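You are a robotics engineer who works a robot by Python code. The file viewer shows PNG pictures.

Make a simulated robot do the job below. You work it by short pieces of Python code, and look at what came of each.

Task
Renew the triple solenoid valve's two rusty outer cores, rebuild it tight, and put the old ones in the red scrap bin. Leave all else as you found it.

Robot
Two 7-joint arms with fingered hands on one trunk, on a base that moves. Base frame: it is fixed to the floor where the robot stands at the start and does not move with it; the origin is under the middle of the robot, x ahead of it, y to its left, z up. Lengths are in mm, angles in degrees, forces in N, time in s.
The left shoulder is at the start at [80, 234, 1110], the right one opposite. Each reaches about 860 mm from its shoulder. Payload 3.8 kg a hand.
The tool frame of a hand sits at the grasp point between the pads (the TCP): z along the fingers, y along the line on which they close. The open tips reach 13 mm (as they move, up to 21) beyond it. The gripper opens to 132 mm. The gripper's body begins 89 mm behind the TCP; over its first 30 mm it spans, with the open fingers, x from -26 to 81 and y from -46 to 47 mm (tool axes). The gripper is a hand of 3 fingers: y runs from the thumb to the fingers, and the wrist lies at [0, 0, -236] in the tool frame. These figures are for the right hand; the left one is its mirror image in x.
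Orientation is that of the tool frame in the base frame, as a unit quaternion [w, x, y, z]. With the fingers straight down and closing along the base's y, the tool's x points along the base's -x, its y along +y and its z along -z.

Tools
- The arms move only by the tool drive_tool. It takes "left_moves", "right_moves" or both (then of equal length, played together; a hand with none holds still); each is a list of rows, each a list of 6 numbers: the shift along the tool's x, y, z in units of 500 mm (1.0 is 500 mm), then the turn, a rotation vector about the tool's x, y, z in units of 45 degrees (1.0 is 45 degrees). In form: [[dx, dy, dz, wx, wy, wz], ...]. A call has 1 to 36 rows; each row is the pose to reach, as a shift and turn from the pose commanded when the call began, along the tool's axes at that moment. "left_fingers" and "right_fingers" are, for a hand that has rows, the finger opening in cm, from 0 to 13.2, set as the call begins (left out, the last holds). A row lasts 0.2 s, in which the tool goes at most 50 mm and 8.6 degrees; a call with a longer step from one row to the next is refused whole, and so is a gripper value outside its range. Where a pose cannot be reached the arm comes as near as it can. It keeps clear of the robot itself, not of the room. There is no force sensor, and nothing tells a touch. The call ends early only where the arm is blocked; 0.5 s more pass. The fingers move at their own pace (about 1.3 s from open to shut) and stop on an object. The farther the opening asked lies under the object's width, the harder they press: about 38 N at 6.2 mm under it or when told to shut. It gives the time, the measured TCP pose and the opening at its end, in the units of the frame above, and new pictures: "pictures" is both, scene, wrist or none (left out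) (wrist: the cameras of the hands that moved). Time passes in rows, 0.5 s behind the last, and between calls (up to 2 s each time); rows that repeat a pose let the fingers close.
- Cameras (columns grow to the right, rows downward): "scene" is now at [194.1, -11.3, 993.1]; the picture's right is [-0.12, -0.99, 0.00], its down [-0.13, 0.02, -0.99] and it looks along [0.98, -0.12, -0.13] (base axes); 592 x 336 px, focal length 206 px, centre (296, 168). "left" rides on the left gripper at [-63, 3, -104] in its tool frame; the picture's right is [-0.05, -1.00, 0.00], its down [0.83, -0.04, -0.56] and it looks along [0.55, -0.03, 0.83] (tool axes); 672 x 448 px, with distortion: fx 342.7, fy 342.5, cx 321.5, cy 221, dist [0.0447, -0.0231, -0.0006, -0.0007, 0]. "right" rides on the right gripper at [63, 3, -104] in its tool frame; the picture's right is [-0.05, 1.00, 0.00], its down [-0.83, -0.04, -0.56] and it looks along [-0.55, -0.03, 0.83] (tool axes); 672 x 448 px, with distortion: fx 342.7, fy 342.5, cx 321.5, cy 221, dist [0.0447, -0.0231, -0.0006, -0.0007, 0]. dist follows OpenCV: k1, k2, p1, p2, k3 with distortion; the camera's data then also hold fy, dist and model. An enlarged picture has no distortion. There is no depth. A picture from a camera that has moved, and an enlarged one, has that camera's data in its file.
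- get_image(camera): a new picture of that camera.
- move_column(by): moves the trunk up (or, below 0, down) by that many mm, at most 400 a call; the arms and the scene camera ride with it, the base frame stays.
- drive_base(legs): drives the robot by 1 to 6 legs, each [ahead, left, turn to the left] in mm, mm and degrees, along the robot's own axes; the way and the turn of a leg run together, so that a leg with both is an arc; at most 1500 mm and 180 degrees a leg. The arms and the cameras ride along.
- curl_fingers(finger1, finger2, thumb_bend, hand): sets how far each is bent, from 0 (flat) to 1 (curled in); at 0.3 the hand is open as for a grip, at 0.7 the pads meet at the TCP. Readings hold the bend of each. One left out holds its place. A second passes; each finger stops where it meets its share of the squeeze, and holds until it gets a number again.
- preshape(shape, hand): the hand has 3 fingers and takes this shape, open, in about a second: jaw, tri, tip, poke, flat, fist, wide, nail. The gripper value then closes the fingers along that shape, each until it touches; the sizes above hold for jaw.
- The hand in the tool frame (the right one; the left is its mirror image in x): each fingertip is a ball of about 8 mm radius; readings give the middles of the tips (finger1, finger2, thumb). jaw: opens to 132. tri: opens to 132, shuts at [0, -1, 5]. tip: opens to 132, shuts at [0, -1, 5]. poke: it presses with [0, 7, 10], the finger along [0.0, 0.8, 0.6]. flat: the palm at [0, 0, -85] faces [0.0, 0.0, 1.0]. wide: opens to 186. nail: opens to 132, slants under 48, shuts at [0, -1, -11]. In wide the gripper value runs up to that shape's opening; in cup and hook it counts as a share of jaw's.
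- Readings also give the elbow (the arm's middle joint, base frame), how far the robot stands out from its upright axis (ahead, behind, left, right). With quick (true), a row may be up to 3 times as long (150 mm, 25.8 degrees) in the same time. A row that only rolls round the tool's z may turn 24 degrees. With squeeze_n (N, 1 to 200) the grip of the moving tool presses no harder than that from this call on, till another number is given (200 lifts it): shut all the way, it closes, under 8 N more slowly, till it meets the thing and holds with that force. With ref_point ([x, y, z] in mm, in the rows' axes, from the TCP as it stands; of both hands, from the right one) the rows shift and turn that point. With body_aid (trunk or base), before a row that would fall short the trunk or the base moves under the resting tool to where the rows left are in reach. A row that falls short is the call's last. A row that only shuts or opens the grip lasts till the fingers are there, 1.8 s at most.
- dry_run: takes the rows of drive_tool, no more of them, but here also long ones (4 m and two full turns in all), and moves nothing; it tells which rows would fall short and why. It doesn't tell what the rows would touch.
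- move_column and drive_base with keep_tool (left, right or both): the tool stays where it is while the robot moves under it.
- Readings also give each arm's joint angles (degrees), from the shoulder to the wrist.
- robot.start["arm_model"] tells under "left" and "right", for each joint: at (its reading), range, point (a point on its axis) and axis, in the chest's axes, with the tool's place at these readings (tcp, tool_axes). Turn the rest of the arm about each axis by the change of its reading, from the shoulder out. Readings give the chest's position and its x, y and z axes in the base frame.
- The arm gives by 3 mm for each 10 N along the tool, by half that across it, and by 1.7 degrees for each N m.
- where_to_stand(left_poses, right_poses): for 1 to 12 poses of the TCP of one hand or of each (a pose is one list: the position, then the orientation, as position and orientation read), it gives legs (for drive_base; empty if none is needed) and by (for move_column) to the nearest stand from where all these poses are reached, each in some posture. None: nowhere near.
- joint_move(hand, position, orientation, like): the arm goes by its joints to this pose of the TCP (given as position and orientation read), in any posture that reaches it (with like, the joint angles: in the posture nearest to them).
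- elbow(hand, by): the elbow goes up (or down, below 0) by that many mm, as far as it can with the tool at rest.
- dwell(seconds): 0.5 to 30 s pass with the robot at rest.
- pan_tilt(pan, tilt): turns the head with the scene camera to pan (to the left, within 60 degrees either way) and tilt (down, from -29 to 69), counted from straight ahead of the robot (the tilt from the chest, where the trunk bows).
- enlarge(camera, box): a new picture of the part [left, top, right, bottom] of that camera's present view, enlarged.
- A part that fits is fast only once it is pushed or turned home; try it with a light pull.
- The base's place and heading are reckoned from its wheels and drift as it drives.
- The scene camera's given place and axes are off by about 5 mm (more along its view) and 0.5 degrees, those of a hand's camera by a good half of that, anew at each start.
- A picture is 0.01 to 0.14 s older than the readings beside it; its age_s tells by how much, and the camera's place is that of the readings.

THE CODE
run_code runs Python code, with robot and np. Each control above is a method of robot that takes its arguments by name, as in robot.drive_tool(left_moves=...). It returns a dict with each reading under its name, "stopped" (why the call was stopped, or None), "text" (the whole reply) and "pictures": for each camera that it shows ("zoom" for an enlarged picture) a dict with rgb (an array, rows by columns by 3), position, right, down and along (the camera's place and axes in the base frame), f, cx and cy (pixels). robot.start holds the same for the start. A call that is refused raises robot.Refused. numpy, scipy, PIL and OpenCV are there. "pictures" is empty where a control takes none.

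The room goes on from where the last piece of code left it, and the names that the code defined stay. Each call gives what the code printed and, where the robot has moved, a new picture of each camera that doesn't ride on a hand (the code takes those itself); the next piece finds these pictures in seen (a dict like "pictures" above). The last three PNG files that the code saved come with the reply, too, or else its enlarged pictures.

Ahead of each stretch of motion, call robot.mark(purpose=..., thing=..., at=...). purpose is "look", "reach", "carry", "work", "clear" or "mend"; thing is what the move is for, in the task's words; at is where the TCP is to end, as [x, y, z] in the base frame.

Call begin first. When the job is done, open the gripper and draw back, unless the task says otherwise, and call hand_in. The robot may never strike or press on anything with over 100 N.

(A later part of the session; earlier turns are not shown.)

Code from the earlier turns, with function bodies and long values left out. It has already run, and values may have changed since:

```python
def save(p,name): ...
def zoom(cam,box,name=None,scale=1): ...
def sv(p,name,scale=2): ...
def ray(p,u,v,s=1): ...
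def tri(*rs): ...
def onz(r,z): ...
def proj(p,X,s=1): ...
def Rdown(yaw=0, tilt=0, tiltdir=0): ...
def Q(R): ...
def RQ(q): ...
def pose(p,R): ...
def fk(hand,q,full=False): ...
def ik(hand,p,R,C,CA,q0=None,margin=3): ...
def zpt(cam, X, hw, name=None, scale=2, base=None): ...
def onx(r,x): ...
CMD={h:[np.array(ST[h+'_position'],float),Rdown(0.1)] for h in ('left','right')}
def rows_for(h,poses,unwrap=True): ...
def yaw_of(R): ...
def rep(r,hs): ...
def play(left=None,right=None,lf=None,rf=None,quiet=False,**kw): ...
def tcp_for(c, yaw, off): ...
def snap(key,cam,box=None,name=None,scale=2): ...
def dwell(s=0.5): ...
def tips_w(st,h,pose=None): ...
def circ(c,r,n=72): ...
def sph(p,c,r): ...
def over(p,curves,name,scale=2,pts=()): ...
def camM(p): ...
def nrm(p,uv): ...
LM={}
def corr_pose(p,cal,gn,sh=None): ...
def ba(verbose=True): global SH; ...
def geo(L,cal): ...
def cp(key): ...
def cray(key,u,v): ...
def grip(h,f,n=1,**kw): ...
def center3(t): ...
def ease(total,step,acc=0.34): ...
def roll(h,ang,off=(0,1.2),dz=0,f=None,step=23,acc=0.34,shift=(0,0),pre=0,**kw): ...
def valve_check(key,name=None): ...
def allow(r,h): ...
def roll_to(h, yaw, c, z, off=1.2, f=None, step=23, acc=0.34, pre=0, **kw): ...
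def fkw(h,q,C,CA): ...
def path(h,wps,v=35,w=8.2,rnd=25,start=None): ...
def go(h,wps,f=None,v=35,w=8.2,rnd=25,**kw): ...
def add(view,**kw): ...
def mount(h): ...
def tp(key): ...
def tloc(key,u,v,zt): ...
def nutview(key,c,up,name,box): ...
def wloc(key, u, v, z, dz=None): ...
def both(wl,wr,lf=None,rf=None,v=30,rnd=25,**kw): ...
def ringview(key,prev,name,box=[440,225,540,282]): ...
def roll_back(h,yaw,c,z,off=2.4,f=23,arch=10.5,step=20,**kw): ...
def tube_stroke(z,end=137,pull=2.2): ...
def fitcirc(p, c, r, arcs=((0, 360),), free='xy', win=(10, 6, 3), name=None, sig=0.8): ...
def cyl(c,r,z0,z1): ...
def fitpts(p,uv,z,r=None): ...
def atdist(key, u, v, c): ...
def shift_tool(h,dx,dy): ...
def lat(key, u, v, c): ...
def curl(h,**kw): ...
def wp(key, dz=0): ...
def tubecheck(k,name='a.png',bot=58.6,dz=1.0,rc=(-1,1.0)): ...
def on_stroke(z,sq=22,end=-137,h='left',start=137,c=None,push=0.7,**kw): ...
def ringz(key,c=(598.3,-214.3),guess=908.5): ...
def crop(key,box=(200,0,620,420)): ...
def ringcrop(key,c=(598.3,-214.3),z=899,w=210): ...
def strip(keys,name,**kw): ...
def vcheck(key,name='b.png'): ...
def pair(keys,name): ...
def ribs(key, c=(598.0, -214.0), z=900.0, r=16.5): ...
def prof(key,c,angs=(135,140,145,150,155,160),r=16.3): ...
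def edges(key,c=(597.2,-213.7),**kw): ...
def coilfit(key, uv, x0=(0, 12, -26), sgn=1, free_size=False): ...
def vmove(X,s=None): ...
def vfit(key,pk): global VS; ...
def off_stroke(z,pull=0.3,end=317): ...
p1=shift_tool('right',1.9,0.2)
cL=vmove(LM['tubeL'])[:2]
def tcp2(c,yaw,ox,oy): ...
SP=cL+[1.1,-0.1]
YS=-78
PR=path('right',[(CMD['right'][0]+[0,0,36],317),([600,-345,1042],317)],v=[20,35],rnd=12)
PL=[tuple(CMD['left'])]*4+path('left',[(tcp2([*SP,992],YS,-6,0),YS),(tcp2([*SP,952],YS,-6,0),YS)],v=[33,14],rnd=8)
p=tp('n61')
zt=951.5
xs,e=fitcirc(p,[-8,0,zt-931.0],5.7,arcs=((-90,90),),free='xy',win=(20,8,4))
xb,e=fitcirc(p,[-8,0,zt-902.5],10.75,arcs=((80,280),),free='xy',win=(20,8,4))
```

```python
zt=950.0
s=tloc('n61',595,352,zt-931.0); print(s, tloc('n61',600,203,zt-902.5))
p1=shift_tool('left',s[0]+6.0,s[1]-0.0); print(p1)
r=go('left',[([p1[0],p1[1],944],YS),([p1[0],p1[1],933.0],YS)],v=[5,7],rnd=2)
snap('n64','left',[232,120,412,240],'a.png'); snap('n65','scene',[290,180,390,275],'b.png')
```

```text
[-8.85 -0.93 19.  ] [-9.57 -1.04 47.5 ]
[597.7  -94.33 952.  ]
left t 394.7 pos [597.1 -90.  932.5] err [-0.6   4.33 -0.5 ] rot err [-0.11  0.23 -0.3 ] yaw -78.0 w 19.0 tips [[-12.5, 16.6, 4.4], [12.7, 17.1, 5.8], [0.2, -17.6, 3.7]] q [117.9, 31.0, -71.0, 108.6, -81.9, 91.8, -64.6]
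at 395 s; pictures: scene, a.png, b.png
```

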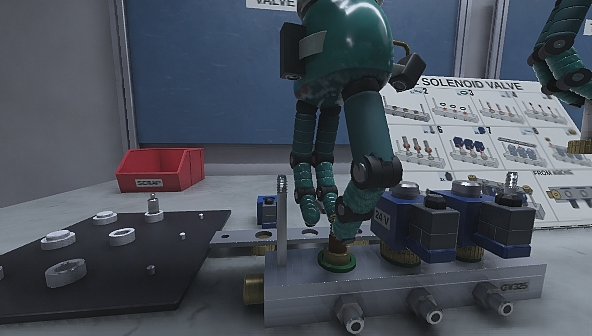

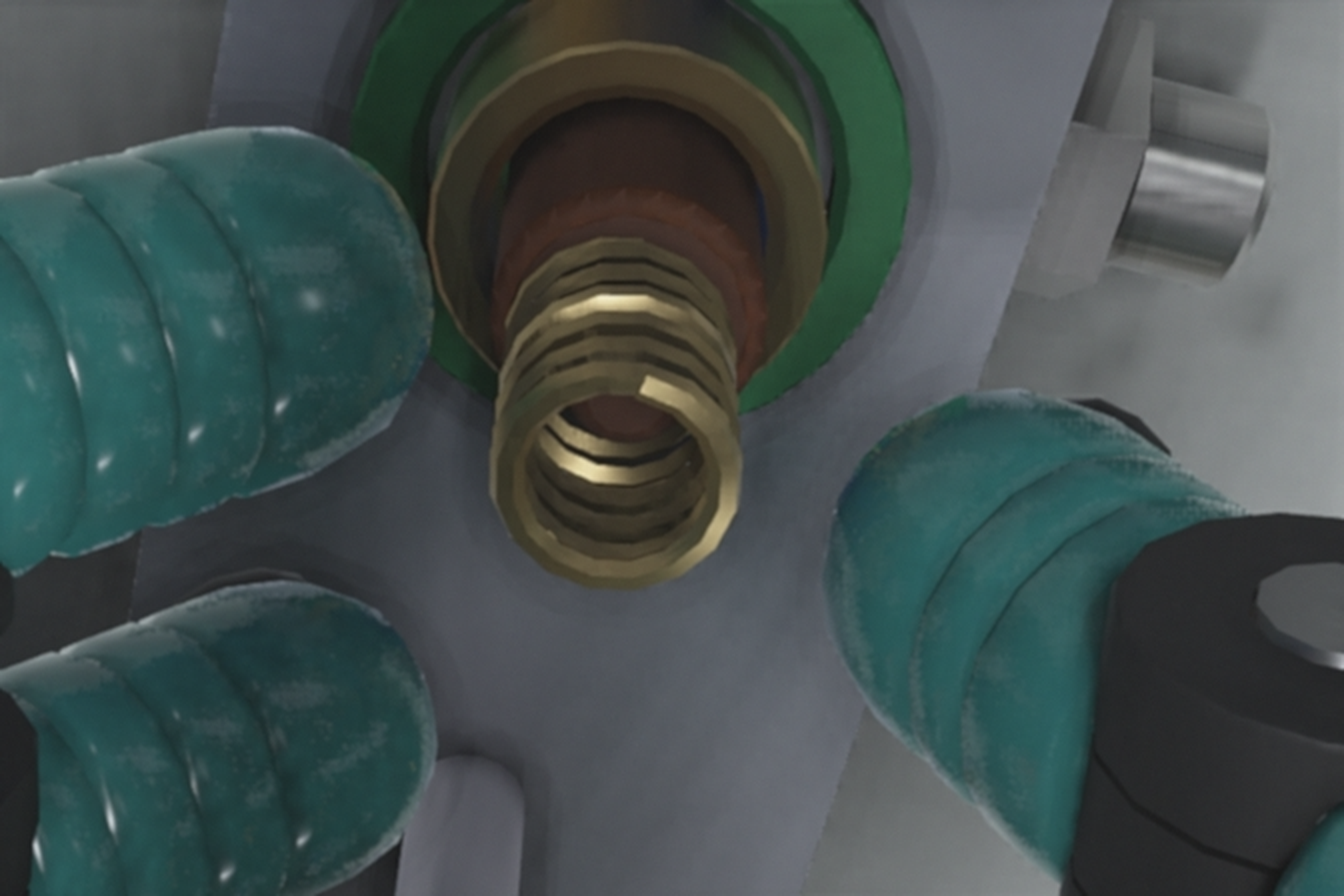

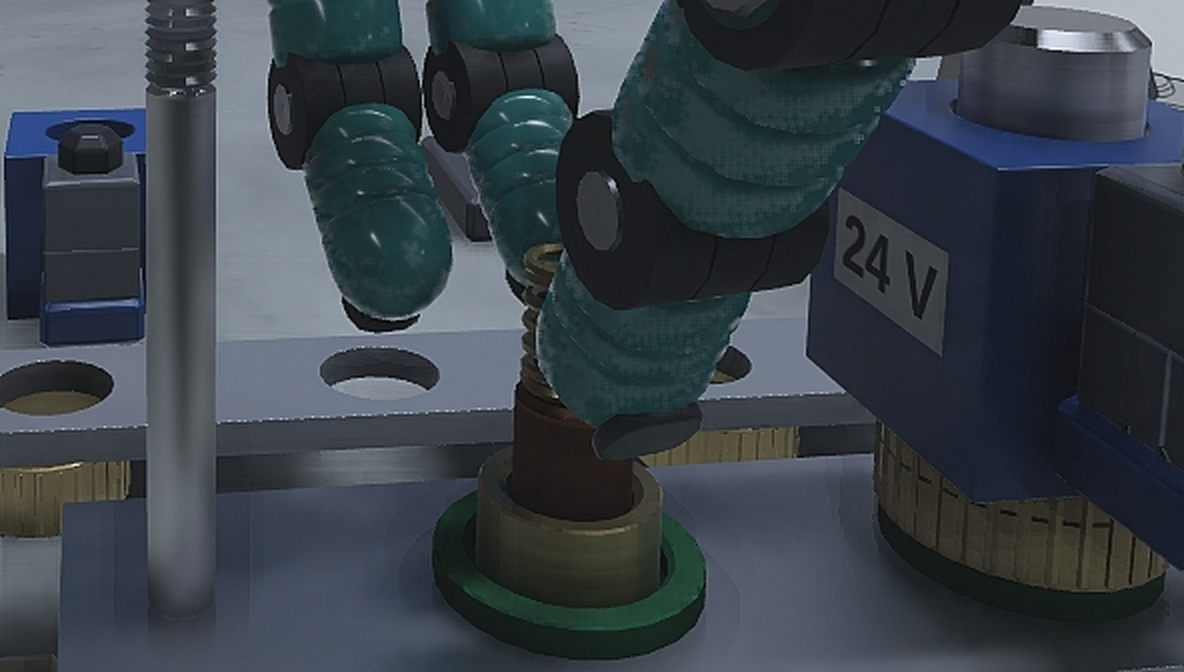

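```python
p=tp('n64')
print(fitcirc(p,[-6.5,0,28.5],10.75,arcs=((80,280),),free='xyz',win=(20,8,4)))
print(fitcirc(p,[-6.5,0,28.5],10.75,arcs=((80,280),),free='xy',win=(20,8,4)))
s=tloc('n64',616,478,0.0); print(s, lat('n65',380,332,np.array([612,-78])),lat('n65',640,460,np.array([580,-94])))
r=grip('left',0,squeeze_n=5)
snap('n66','left',[232,120,412,240],'a.png'); snap('n67','scene',[290,180,390,275],'b.png')
```

```text
(array([-4.64, -0.39, 30.67, 10.75]), 0.5)
(array([-5.44, -0.17, 28.5 , 10.75]), 0.21)
[-5.66 -0.02  0.  ] (1.02, 917.54, array([0.2 , 0.98])) (-4.47, 917.18, array([0.34, 0.94]))
left t 396.1 pos [597.1 -90.1 933. ] err [-0.6   4.23  0.  ] rot err [-0.11  0.23 -0.3 ] yaw -78.0 w 2.9 tips [[-11.4, 9.6, 5.7], [11.2, 5.1, 3.7], [0.3, -10.2, 3.5]] q [117.9, 31.0, -70.9, 108.6, -81.9, 91.8, -64.6]
at 396 s; pictures: scene, a.png, b.png
```

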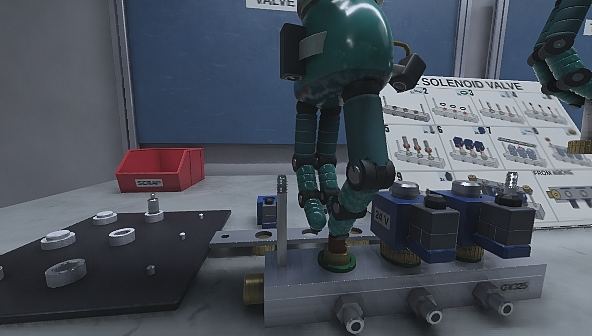

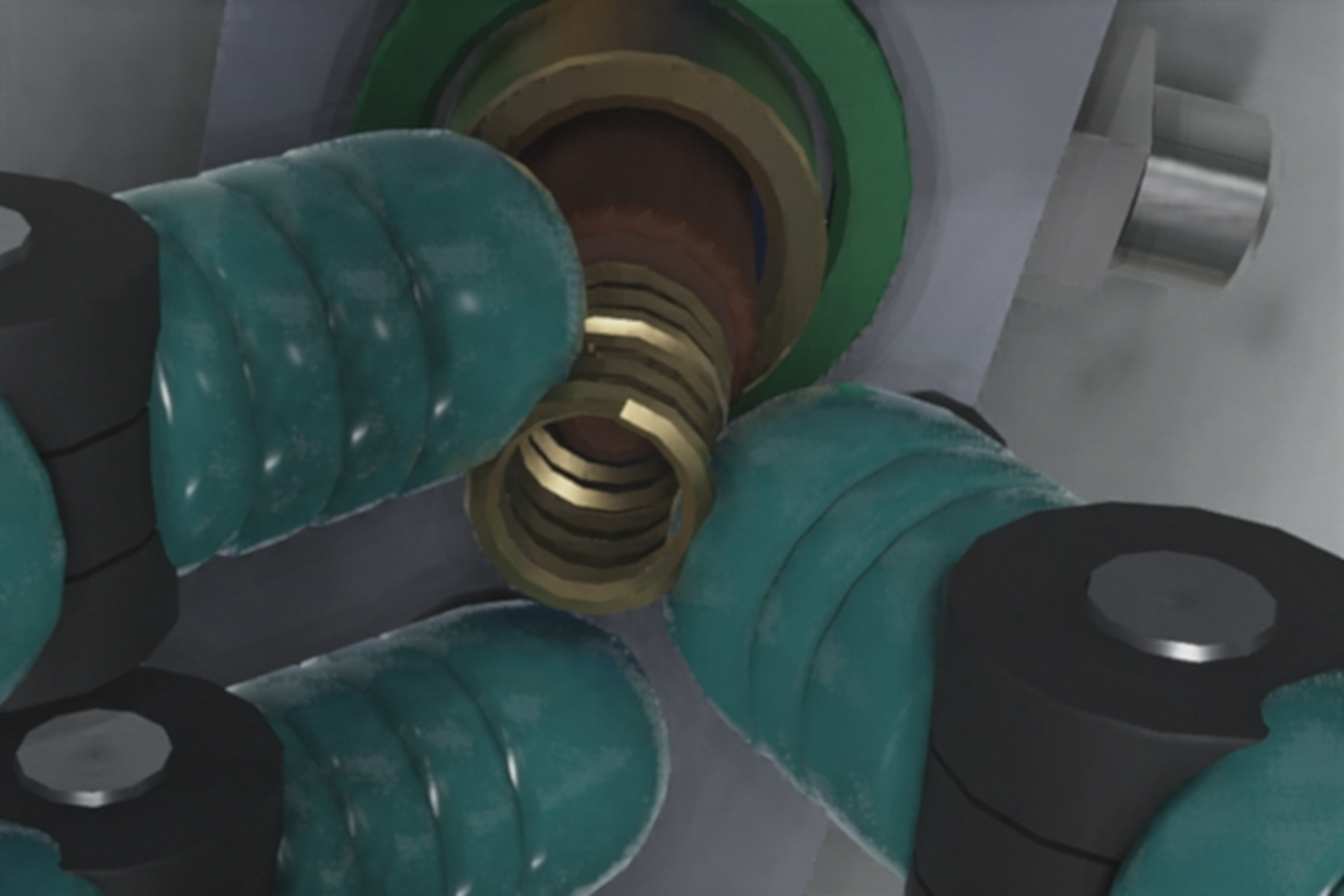

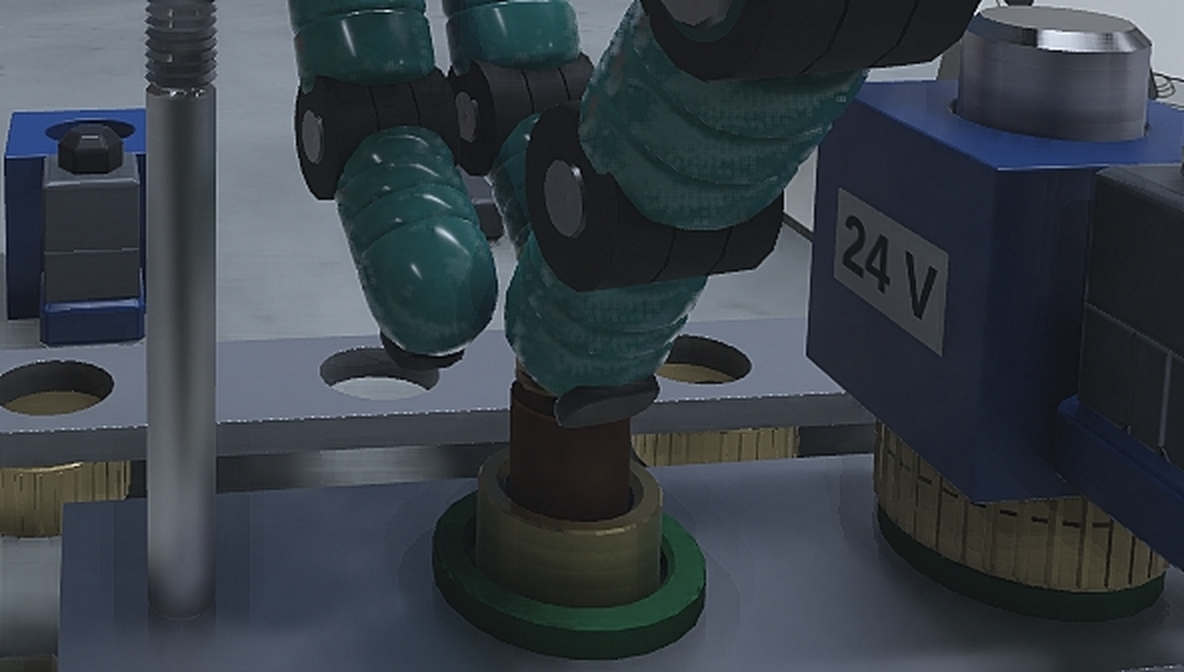

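```python
robot.mark(purpose='carry',thing='left spring: onto the new core',at=[777,145,919])
p1=shift_tool('left',-0.3,-0.6)
r=go('left',[(p1+[0,0,3],YS),(p1+[0,0,26],YS)],v=[3,8],rnd=1)
snap('n68','left',[232,120,412,240],'a.png'); snap('n69','scene',[290,170,390,275],'b.png')
```

```text
left t 397.4 pos [598.3 -92.5 957.6] err [ 1.12  2.25 -1.4 ] rot err [-0.11  0.23 -0.3 ] yaw -78.0 w 3.0 tips [[-11.6, 10.8, 6.4], [11.2, 5.1, 3.7], [0.3, -10.2, 3.5]] q [120.1, 31.4, -68.8, 107.3, -79.2, 93.8, -65.2]
at 397 s; pictures: scene, a.png, b.png
```

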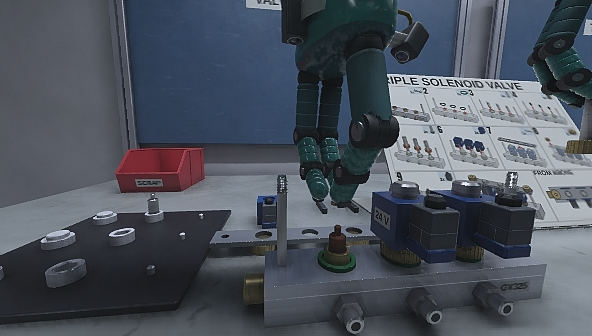

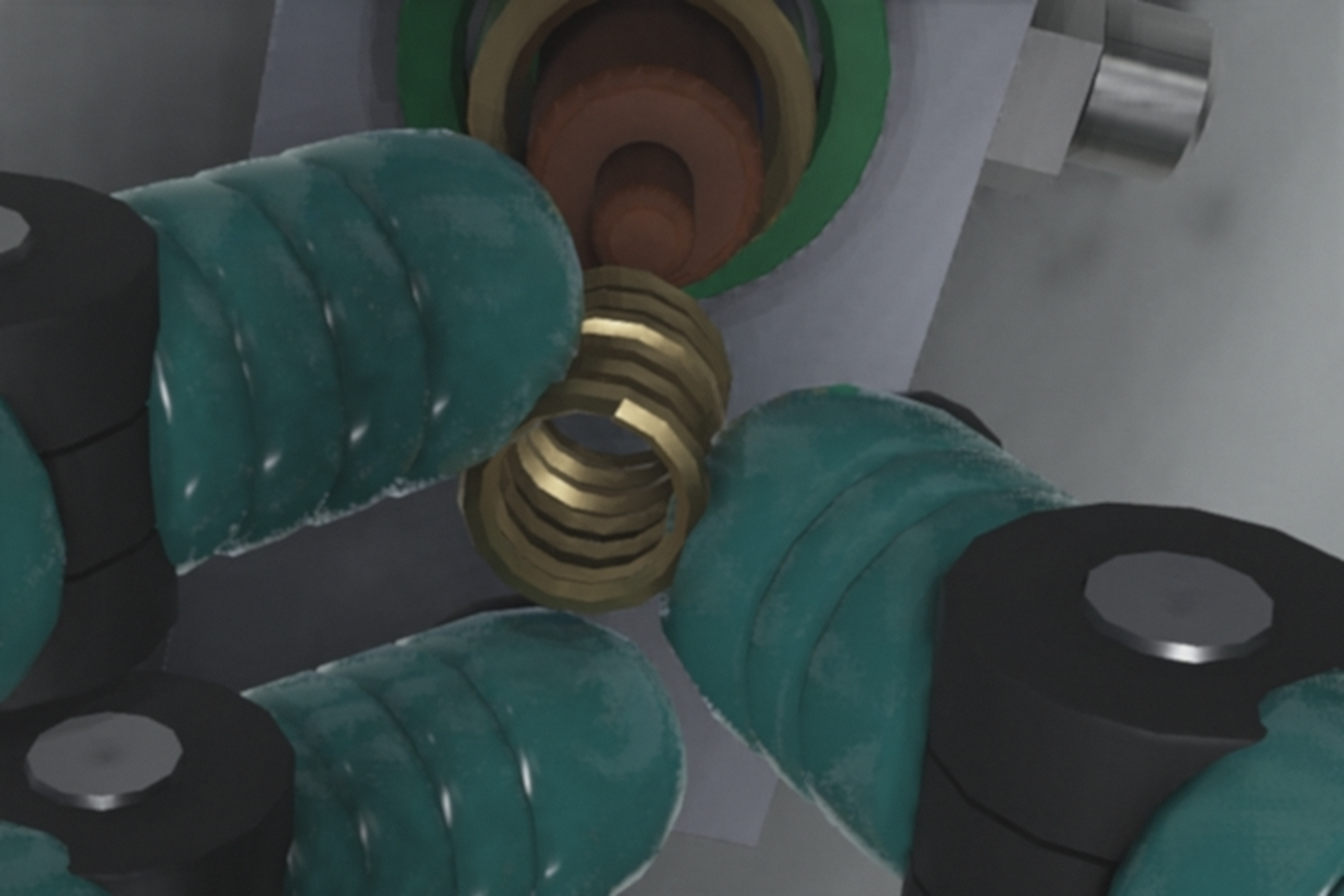

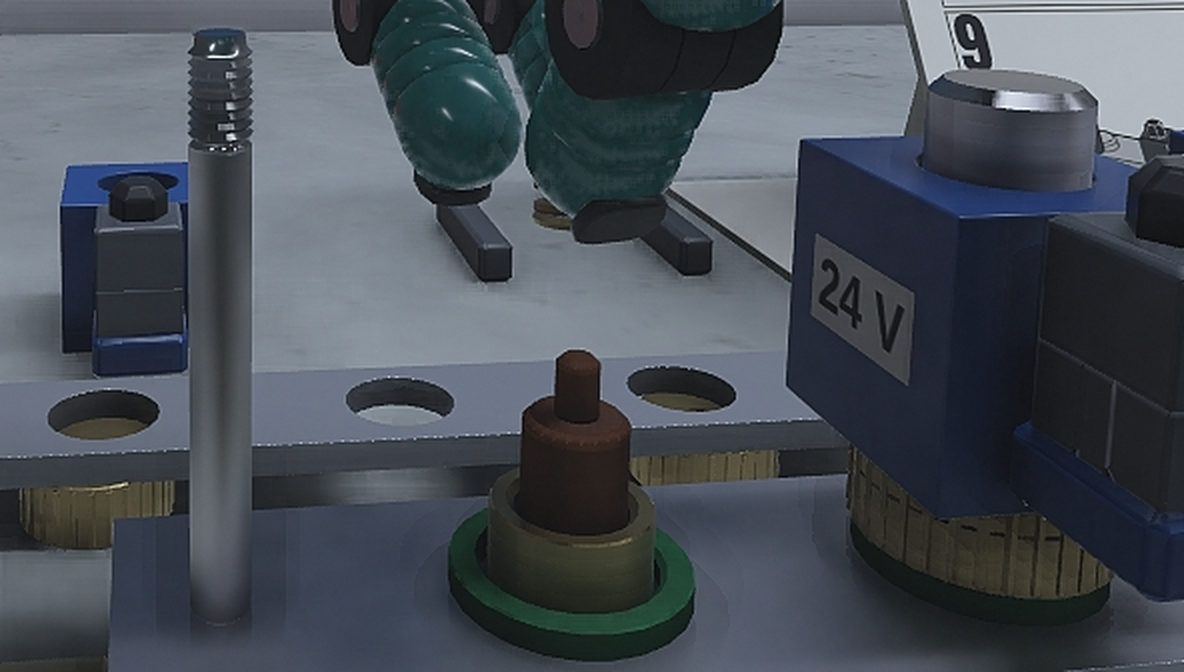

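```python
st=tloc('n68',586,497,0.3); sb=tloc('n68',622,372,17.0); print(st,sb)
C3=LM['core3'][:2]+[1.1,-0.1]
T3=lambda z: tcp2([*C3,z],YS,sb[0],sb[1])
p0=CMD['left'][0]
r=go('left',[(p0+[2,0,40],YS),(T3(985)+[-25,-30,0],YS),(T3(960),YS),(T3(936),YS)],v=[18,35,25,11],rnd=14)
snap('n70','left',[232,100,442,240],'a.png'); snap('n71','scene',[115,165,195,225],'b.png')
```

```text
[-4.47  1.29  0.3 ] [-2.87 -0.15 17.  ]
left t 400.9 pos [776.8 144.8 937.3] err [0.84 2.38 1.3 ] rot err [ 0.02 -0.16 -0.23] yaw -78.0 w 3.0 tips [[-12.1, 10.5, 6.1], [11.2, 5.1, 3.7], [-0.2, -11.8, 4.0]] q [106.7, 61.5, -66.4, 94.4, -84.5, 96.2, -110.7]
at 401 s; pictures: scene, a.png, b.png
```

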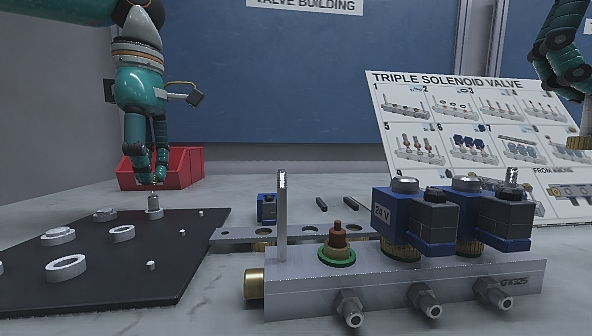

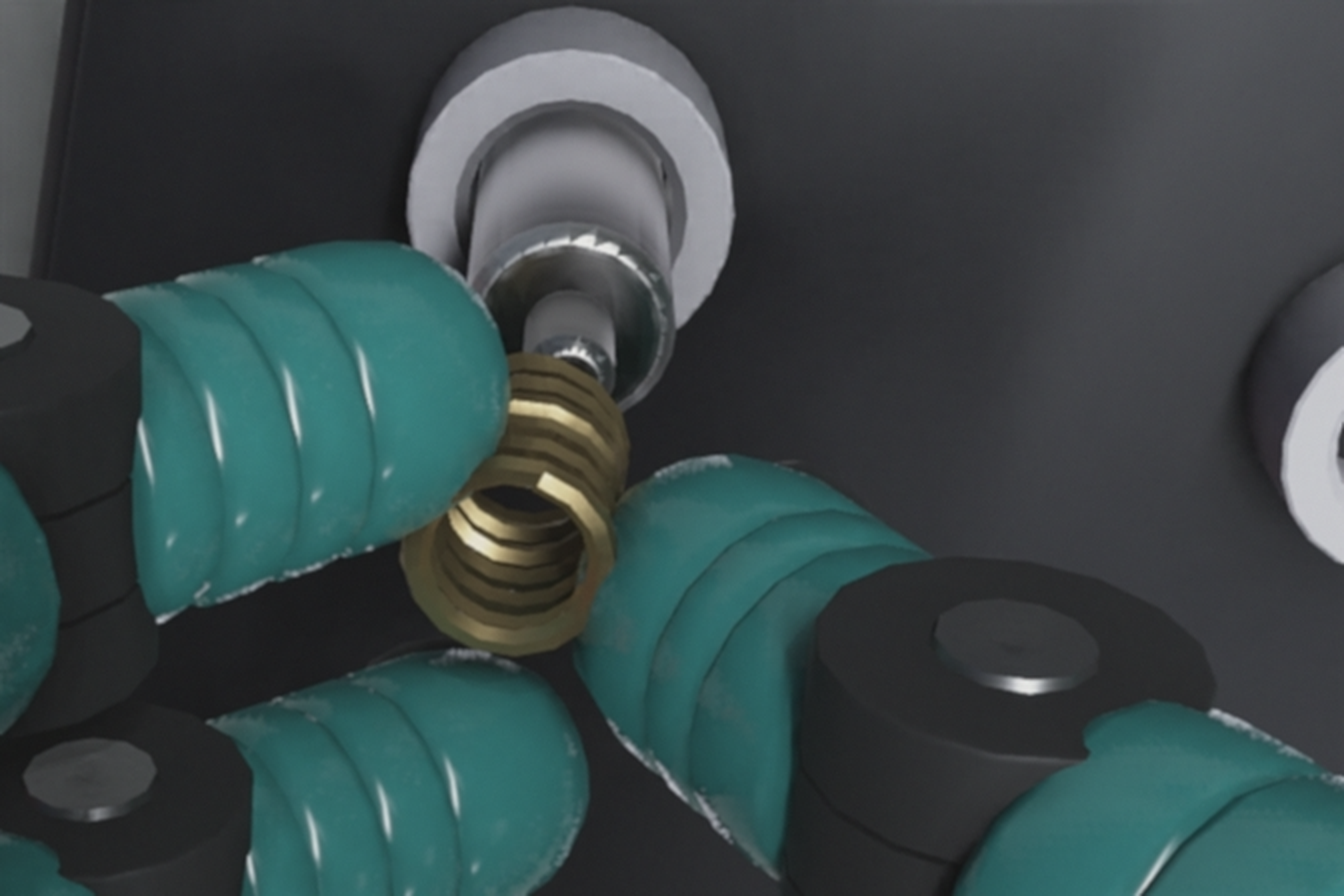

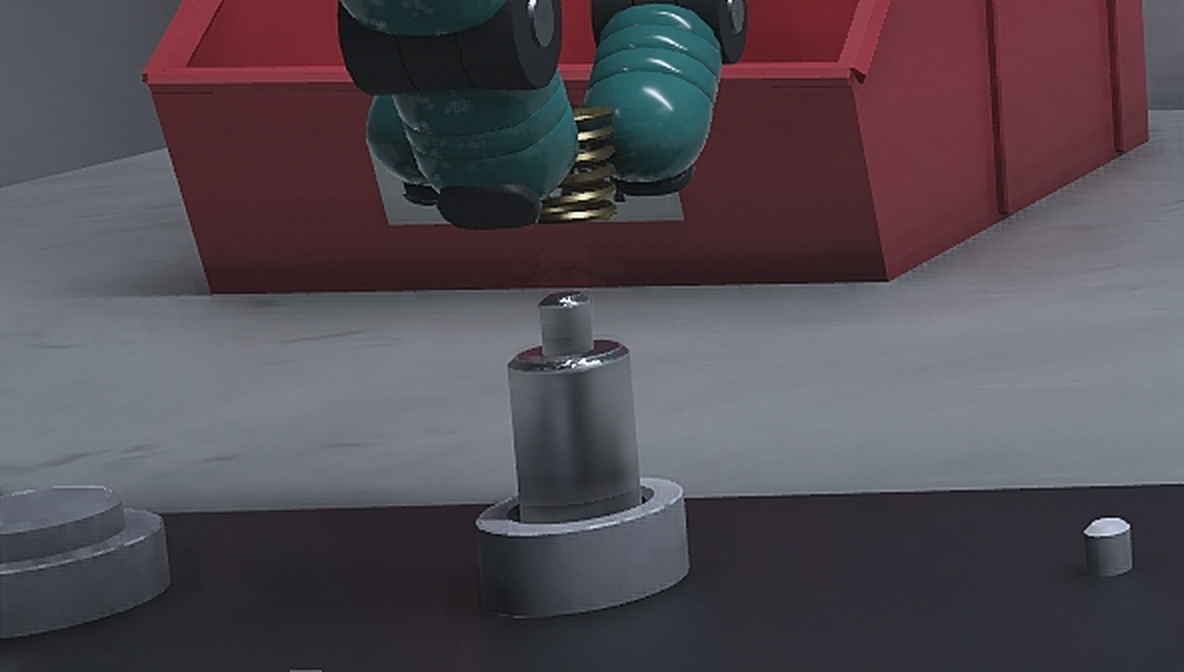

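```python
c3=LM['core3'][:2]
for nm,(u,v) in dict(spRb=(617,212),spRt=(612,112),spBot=(580,221),pinL=(540,305),pinR=(591,303),pinT=(565,296),nail=(490,229)).items(): print(nm,lat('n71',u,v,c3))
p=tp('n70'); zt=937.3
print(fitcirc(p,[-4,-2,zt-880],12,arcs=((80,280),),free='xy',win=(20,8,4)))
print(fitcirc(p,[-4,-2,zt-880],12,arcs=((80,280),),free='xyz',win=(20,8,4)))
print('pin',tloc('n70',570,368,zt-909),'shoulder',tloc('n70',571,326,zt-900.2),'spring bottom',tloc('n70',534,445,17.0),'top',tloc('n70',508,556,0.3))
over(p,[circ([sb[0],sb[1],17],5.7),circ([st[0],st[1],0.3],5.7)],'a.png')
```

```text
spRb (-6.96, 920.99, array([-0.48,  0.88]))
spRt (-7.32, 935.06, array([-0.48,  0.88]))
spBot (-2.66, 920.21, array([-0.48,  0.88]))
pinL (2.63, 909.05, array([-0.48,  0.88]))
pinR (-3.14, 908.53, array([-0.48,  0.88]))
pinT (-0.26, 909.92, array([-0.48,  0.88]))
nail (7.41, 920.3, array([-0.48,  0.88]))
(array([-3.07, -2.25, 57.3 , 12.  ]), 0.29)
(array([-3.69, -2.22, 54.89, 12.  ]), 0.21)
pin [-3.11 -2.27 28.3 ] shoulder [-2.36 -2.36 37.1 ] spring bottom [-2.94 -0.16 17.  ] top [-4.33  1.01  0.3 ]
at 401 s; pictures: a.png
```

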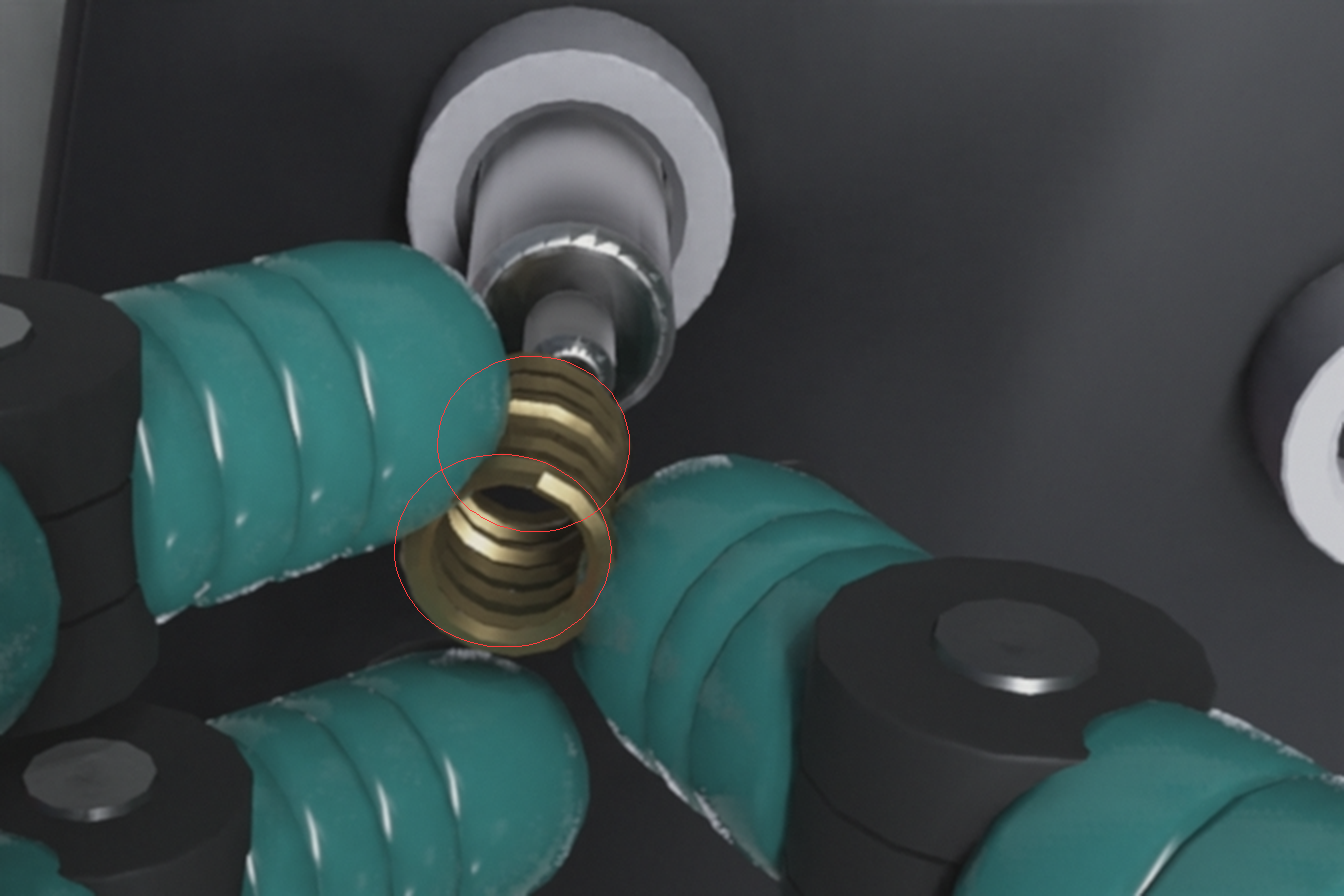

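```python
p1=shift_tool('left',0.2,-2.1)
r=go('left',[(p1-[0,0,5],YS),(p1-[0,0,10.5],YS)],v=[4,4],rnd=1)
snap('n72','left',[232,100,442,240],'a.png'); snap('n73','scene',[115,165,195,225],'b.png')
p=tp('n72'); print(fitcirc(p,[-4,0,936-10.5-880],12,arcs=((80,280),),free='xy',win=(20,8,4)))
```

```text
left t 402.1 pos [776.1 144.3 924.4] err [ 2.24  2.12 -1.1 ] rot err [ 0.02 -0.16 -0.14] yaw -78.0 w 3.0 tips [[-12.1, 10.5, 6.1], [11.2, 5.1, 3.7], [-0.2, -11.8, 4.0]] q [105.4, 61.7, -66.7, 95.2, -85.3, 95.0, -110.5]
(array([-4.96,  0.6 , 45.5 , 12.  ]), 0.28)
at 402 s; pictures: scene, a.png, b.png
```

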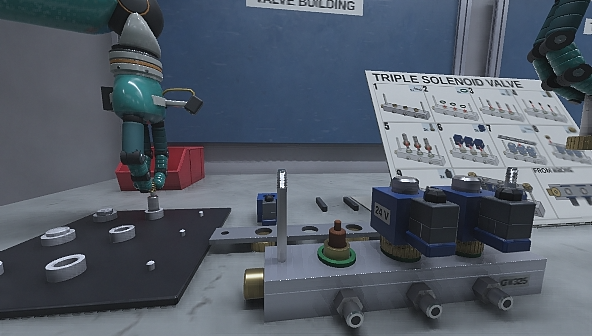

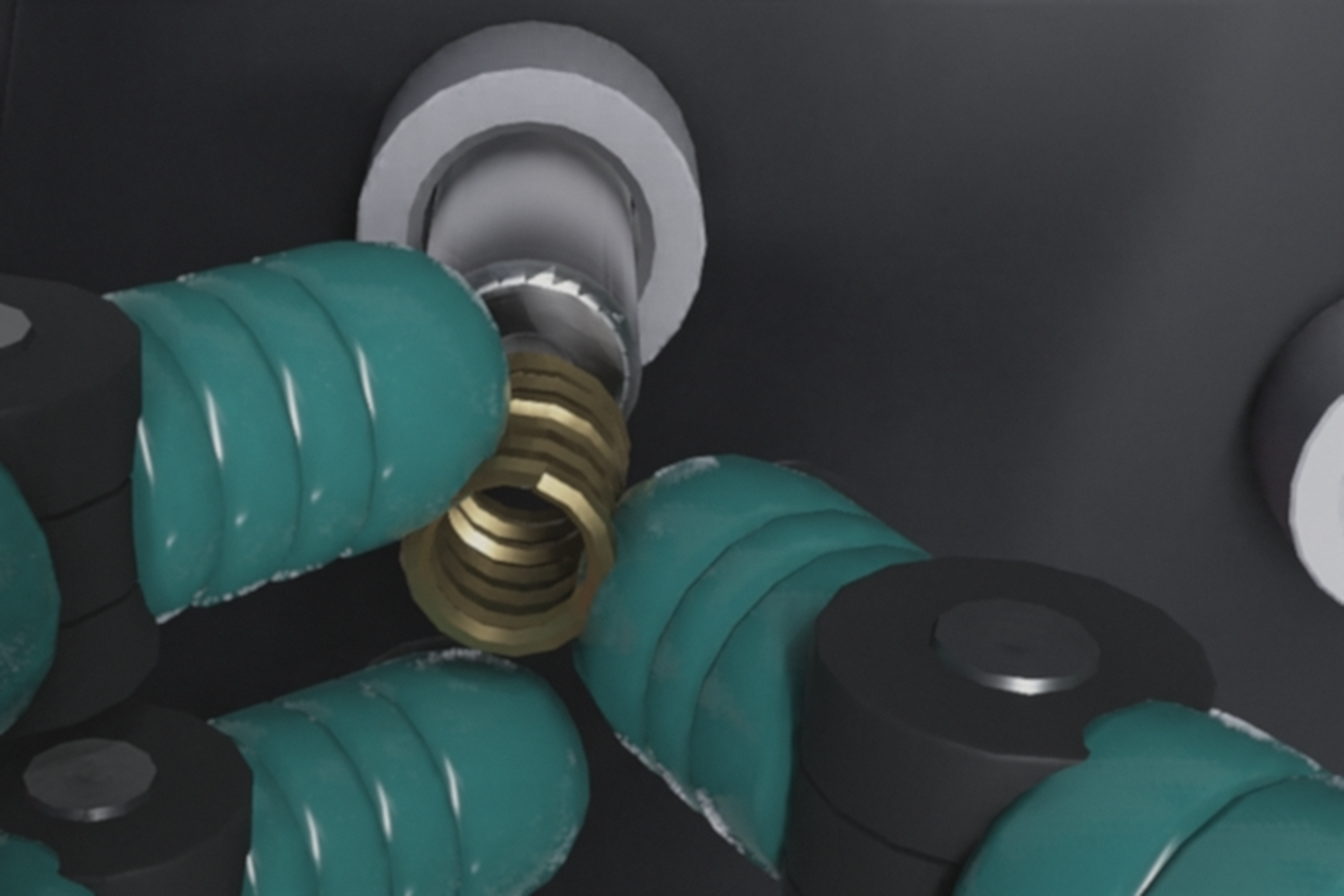

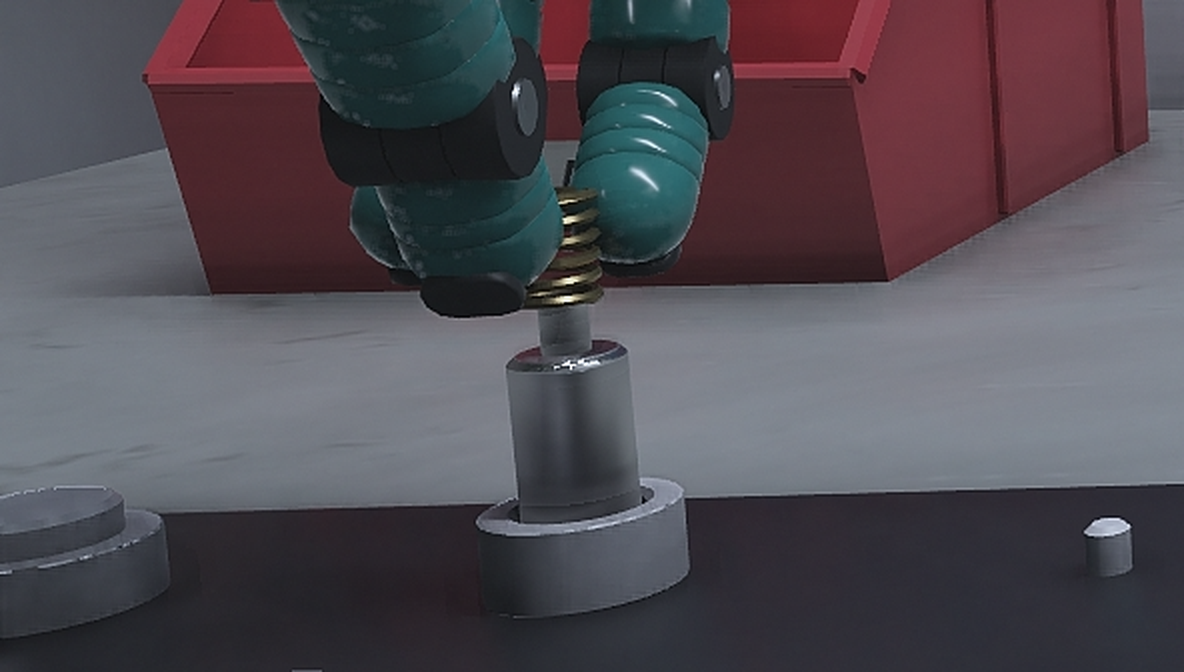

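```python
print(lat('n73',565,308,c3),lat('n73',602,297,c3))
p1=shift_tool('left',-0.6,0.2)
r=go('left',[(p1-[0,0,7.2],YS)],v=4)
snap('n74','scene',[115,165,195,225],'c.png')
r=grip('left',18,squeeze_n=8)
snap('n75','left',[232,100,442,240],'a.png'); snap('n76','scene',[115,165,195,225],'b.png')
```

```text
(-0.12, 908.24, array([-0.48,  0.88])) (-4.42, 909.21, array([-0.48,  0.88]))
left t 403.1 pos [773.6 143.2 918.7] err [-0.58  1.56  0.4 ] rot err [ 0.02 -0.16 -0.14] yaw -78.0 w 3.0 tips [[-12.1, 9.6, 4.1], [11.2, 5.1, 3.7], [-0.2, -11.8, 4.0]] q [104.9, 61.4, -66.9, 95.5, -85.9, 94.5, -110.2]
left t 404.4 pos [773.5 143.2 918.4] err [-0.68  1.56  0.1 ] rot err [ 0.02 -0.16 -0.14] yaw -78.0 w 18.7 tips [[-12.2, 17.0, 5.5], [12.1, 15.9, 4.8], [0.4, -18.0, 3.7]] q [104.9, 61.4, -66.9, 95.5, -85.8, 94.5, -110.2]
at 404 s; pictures: scene, c.png, a.png, b.png
```

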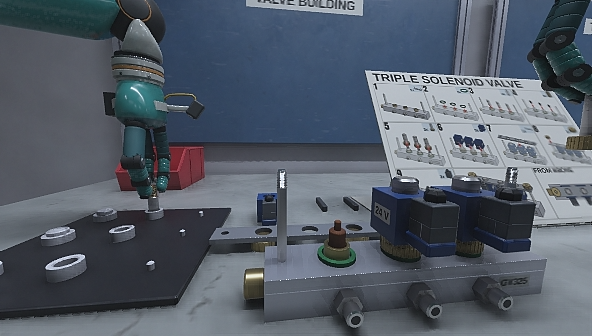

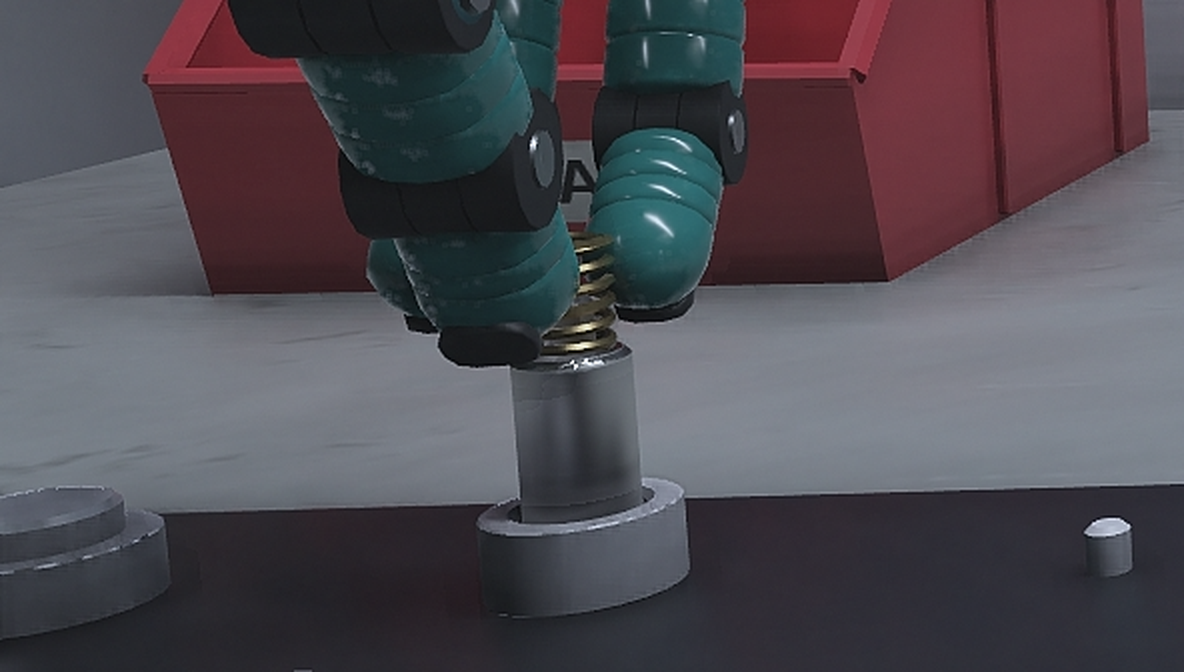

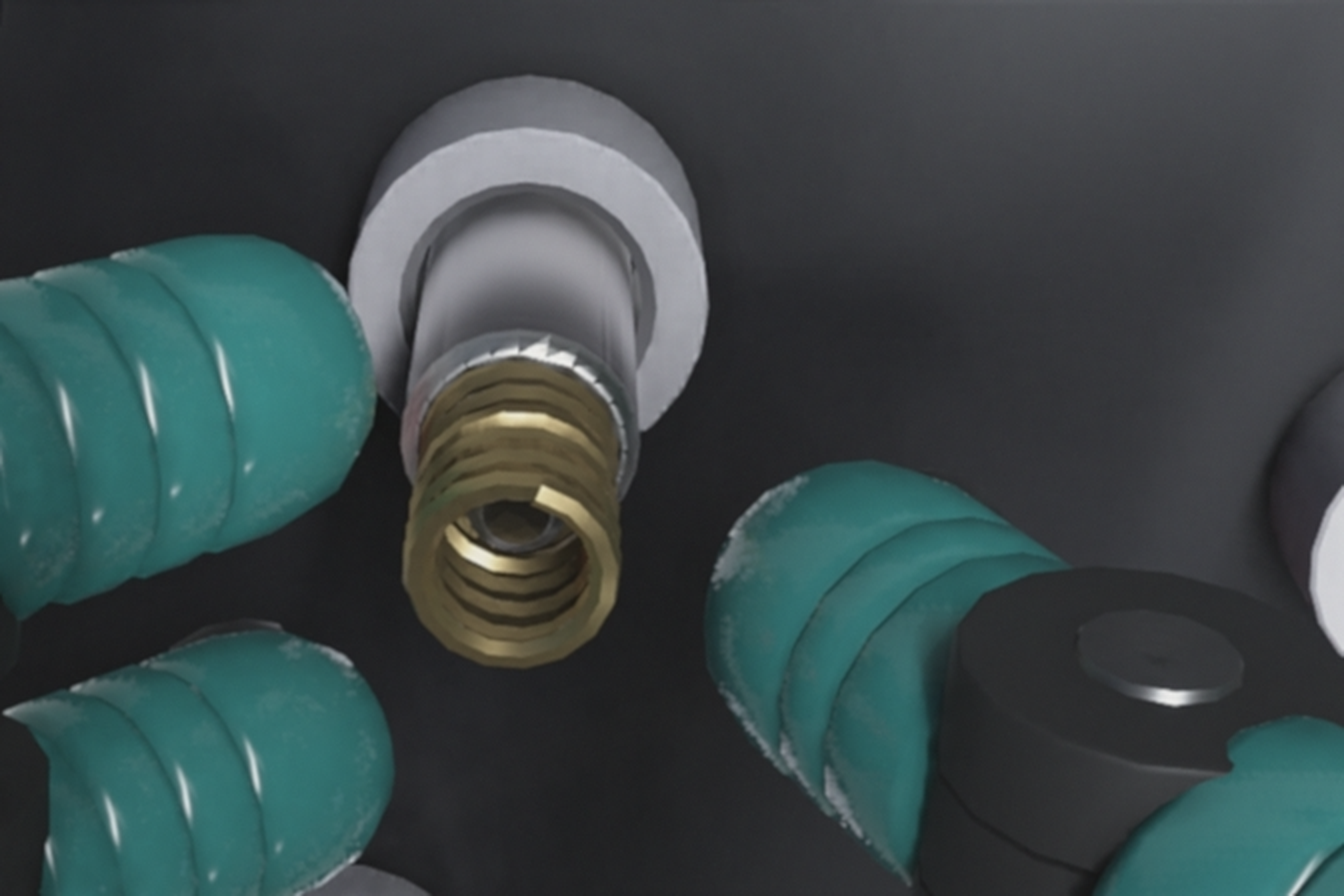

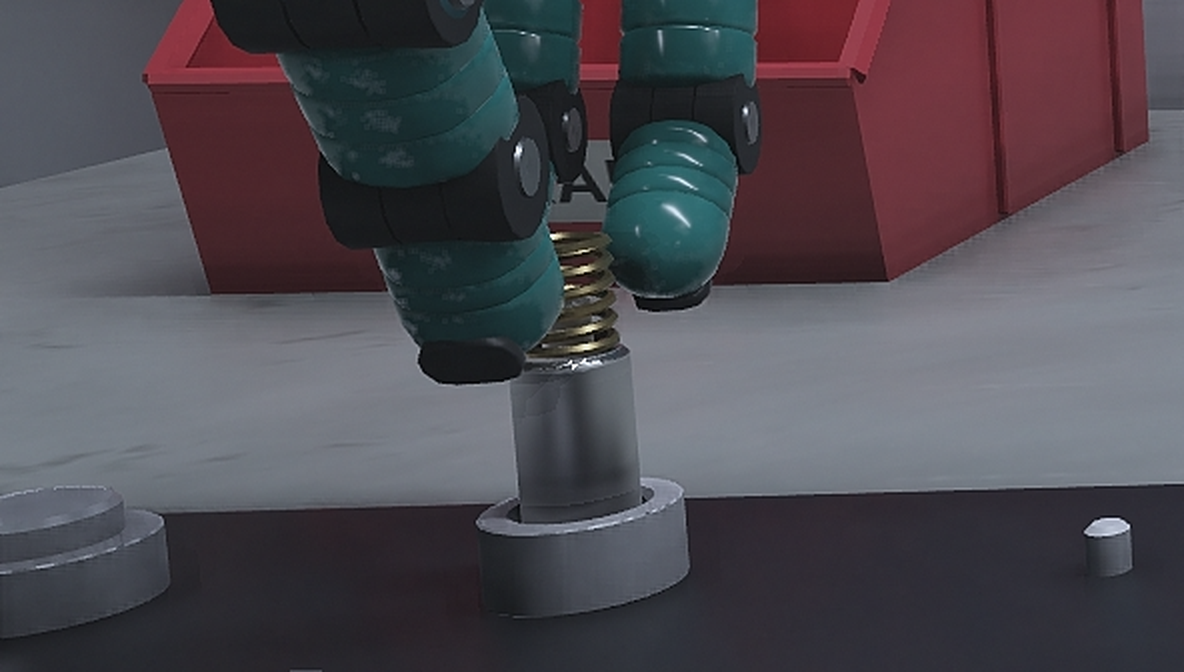

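```python
SEAT_L=np.array([598.7,-99.2])
TS=lambda z,off=3.5: tcp2([*SEAT_L,z],YS,0,off)
robot.mark(purpose='reach',thing='left rusty core',at=list(TS(918.5)))
p0=CMD['left'][0]
r=go('left',[(p0+[0,0,36],YS),(p0+[-25,-35,62],YS),(TS(996)+[12,14,0],YS),(TS(980),YS),(TS(940),YS)],f=22,v=[15,30,36,22,14],rnd=12)
snap('n77','left',[232,100,442,240],'a.png'); snap('n78','scene',[290,180,390,275],'b.png')
p=tp('n77'); print(fitcirc(p,[0,3.5,938.3-902.5],10.75,arcs=((80,280),),free='xy',win=(25,10,4),name='a.png'))
```

```text
left t 408.0 pos [595.6 -98.7 941.2] err [0.32 1.23 1.2 ] rot err [ 0.02 -0.16 -0.23] yaw -78.0 w 23.1 tips [[-11.3, 20.0, 4.9], [12.1, 19.4, 4.5], [0.3, -20.4, 4.0]] q [118.7, 29.7, -69.8, 107.4, -81.6, 93.2, -64.1]
(array([ 0.95,  2.06, 35.8 , 10.75]), 0.47)
at 408 s; pictures: scene, b.png, a.png
```

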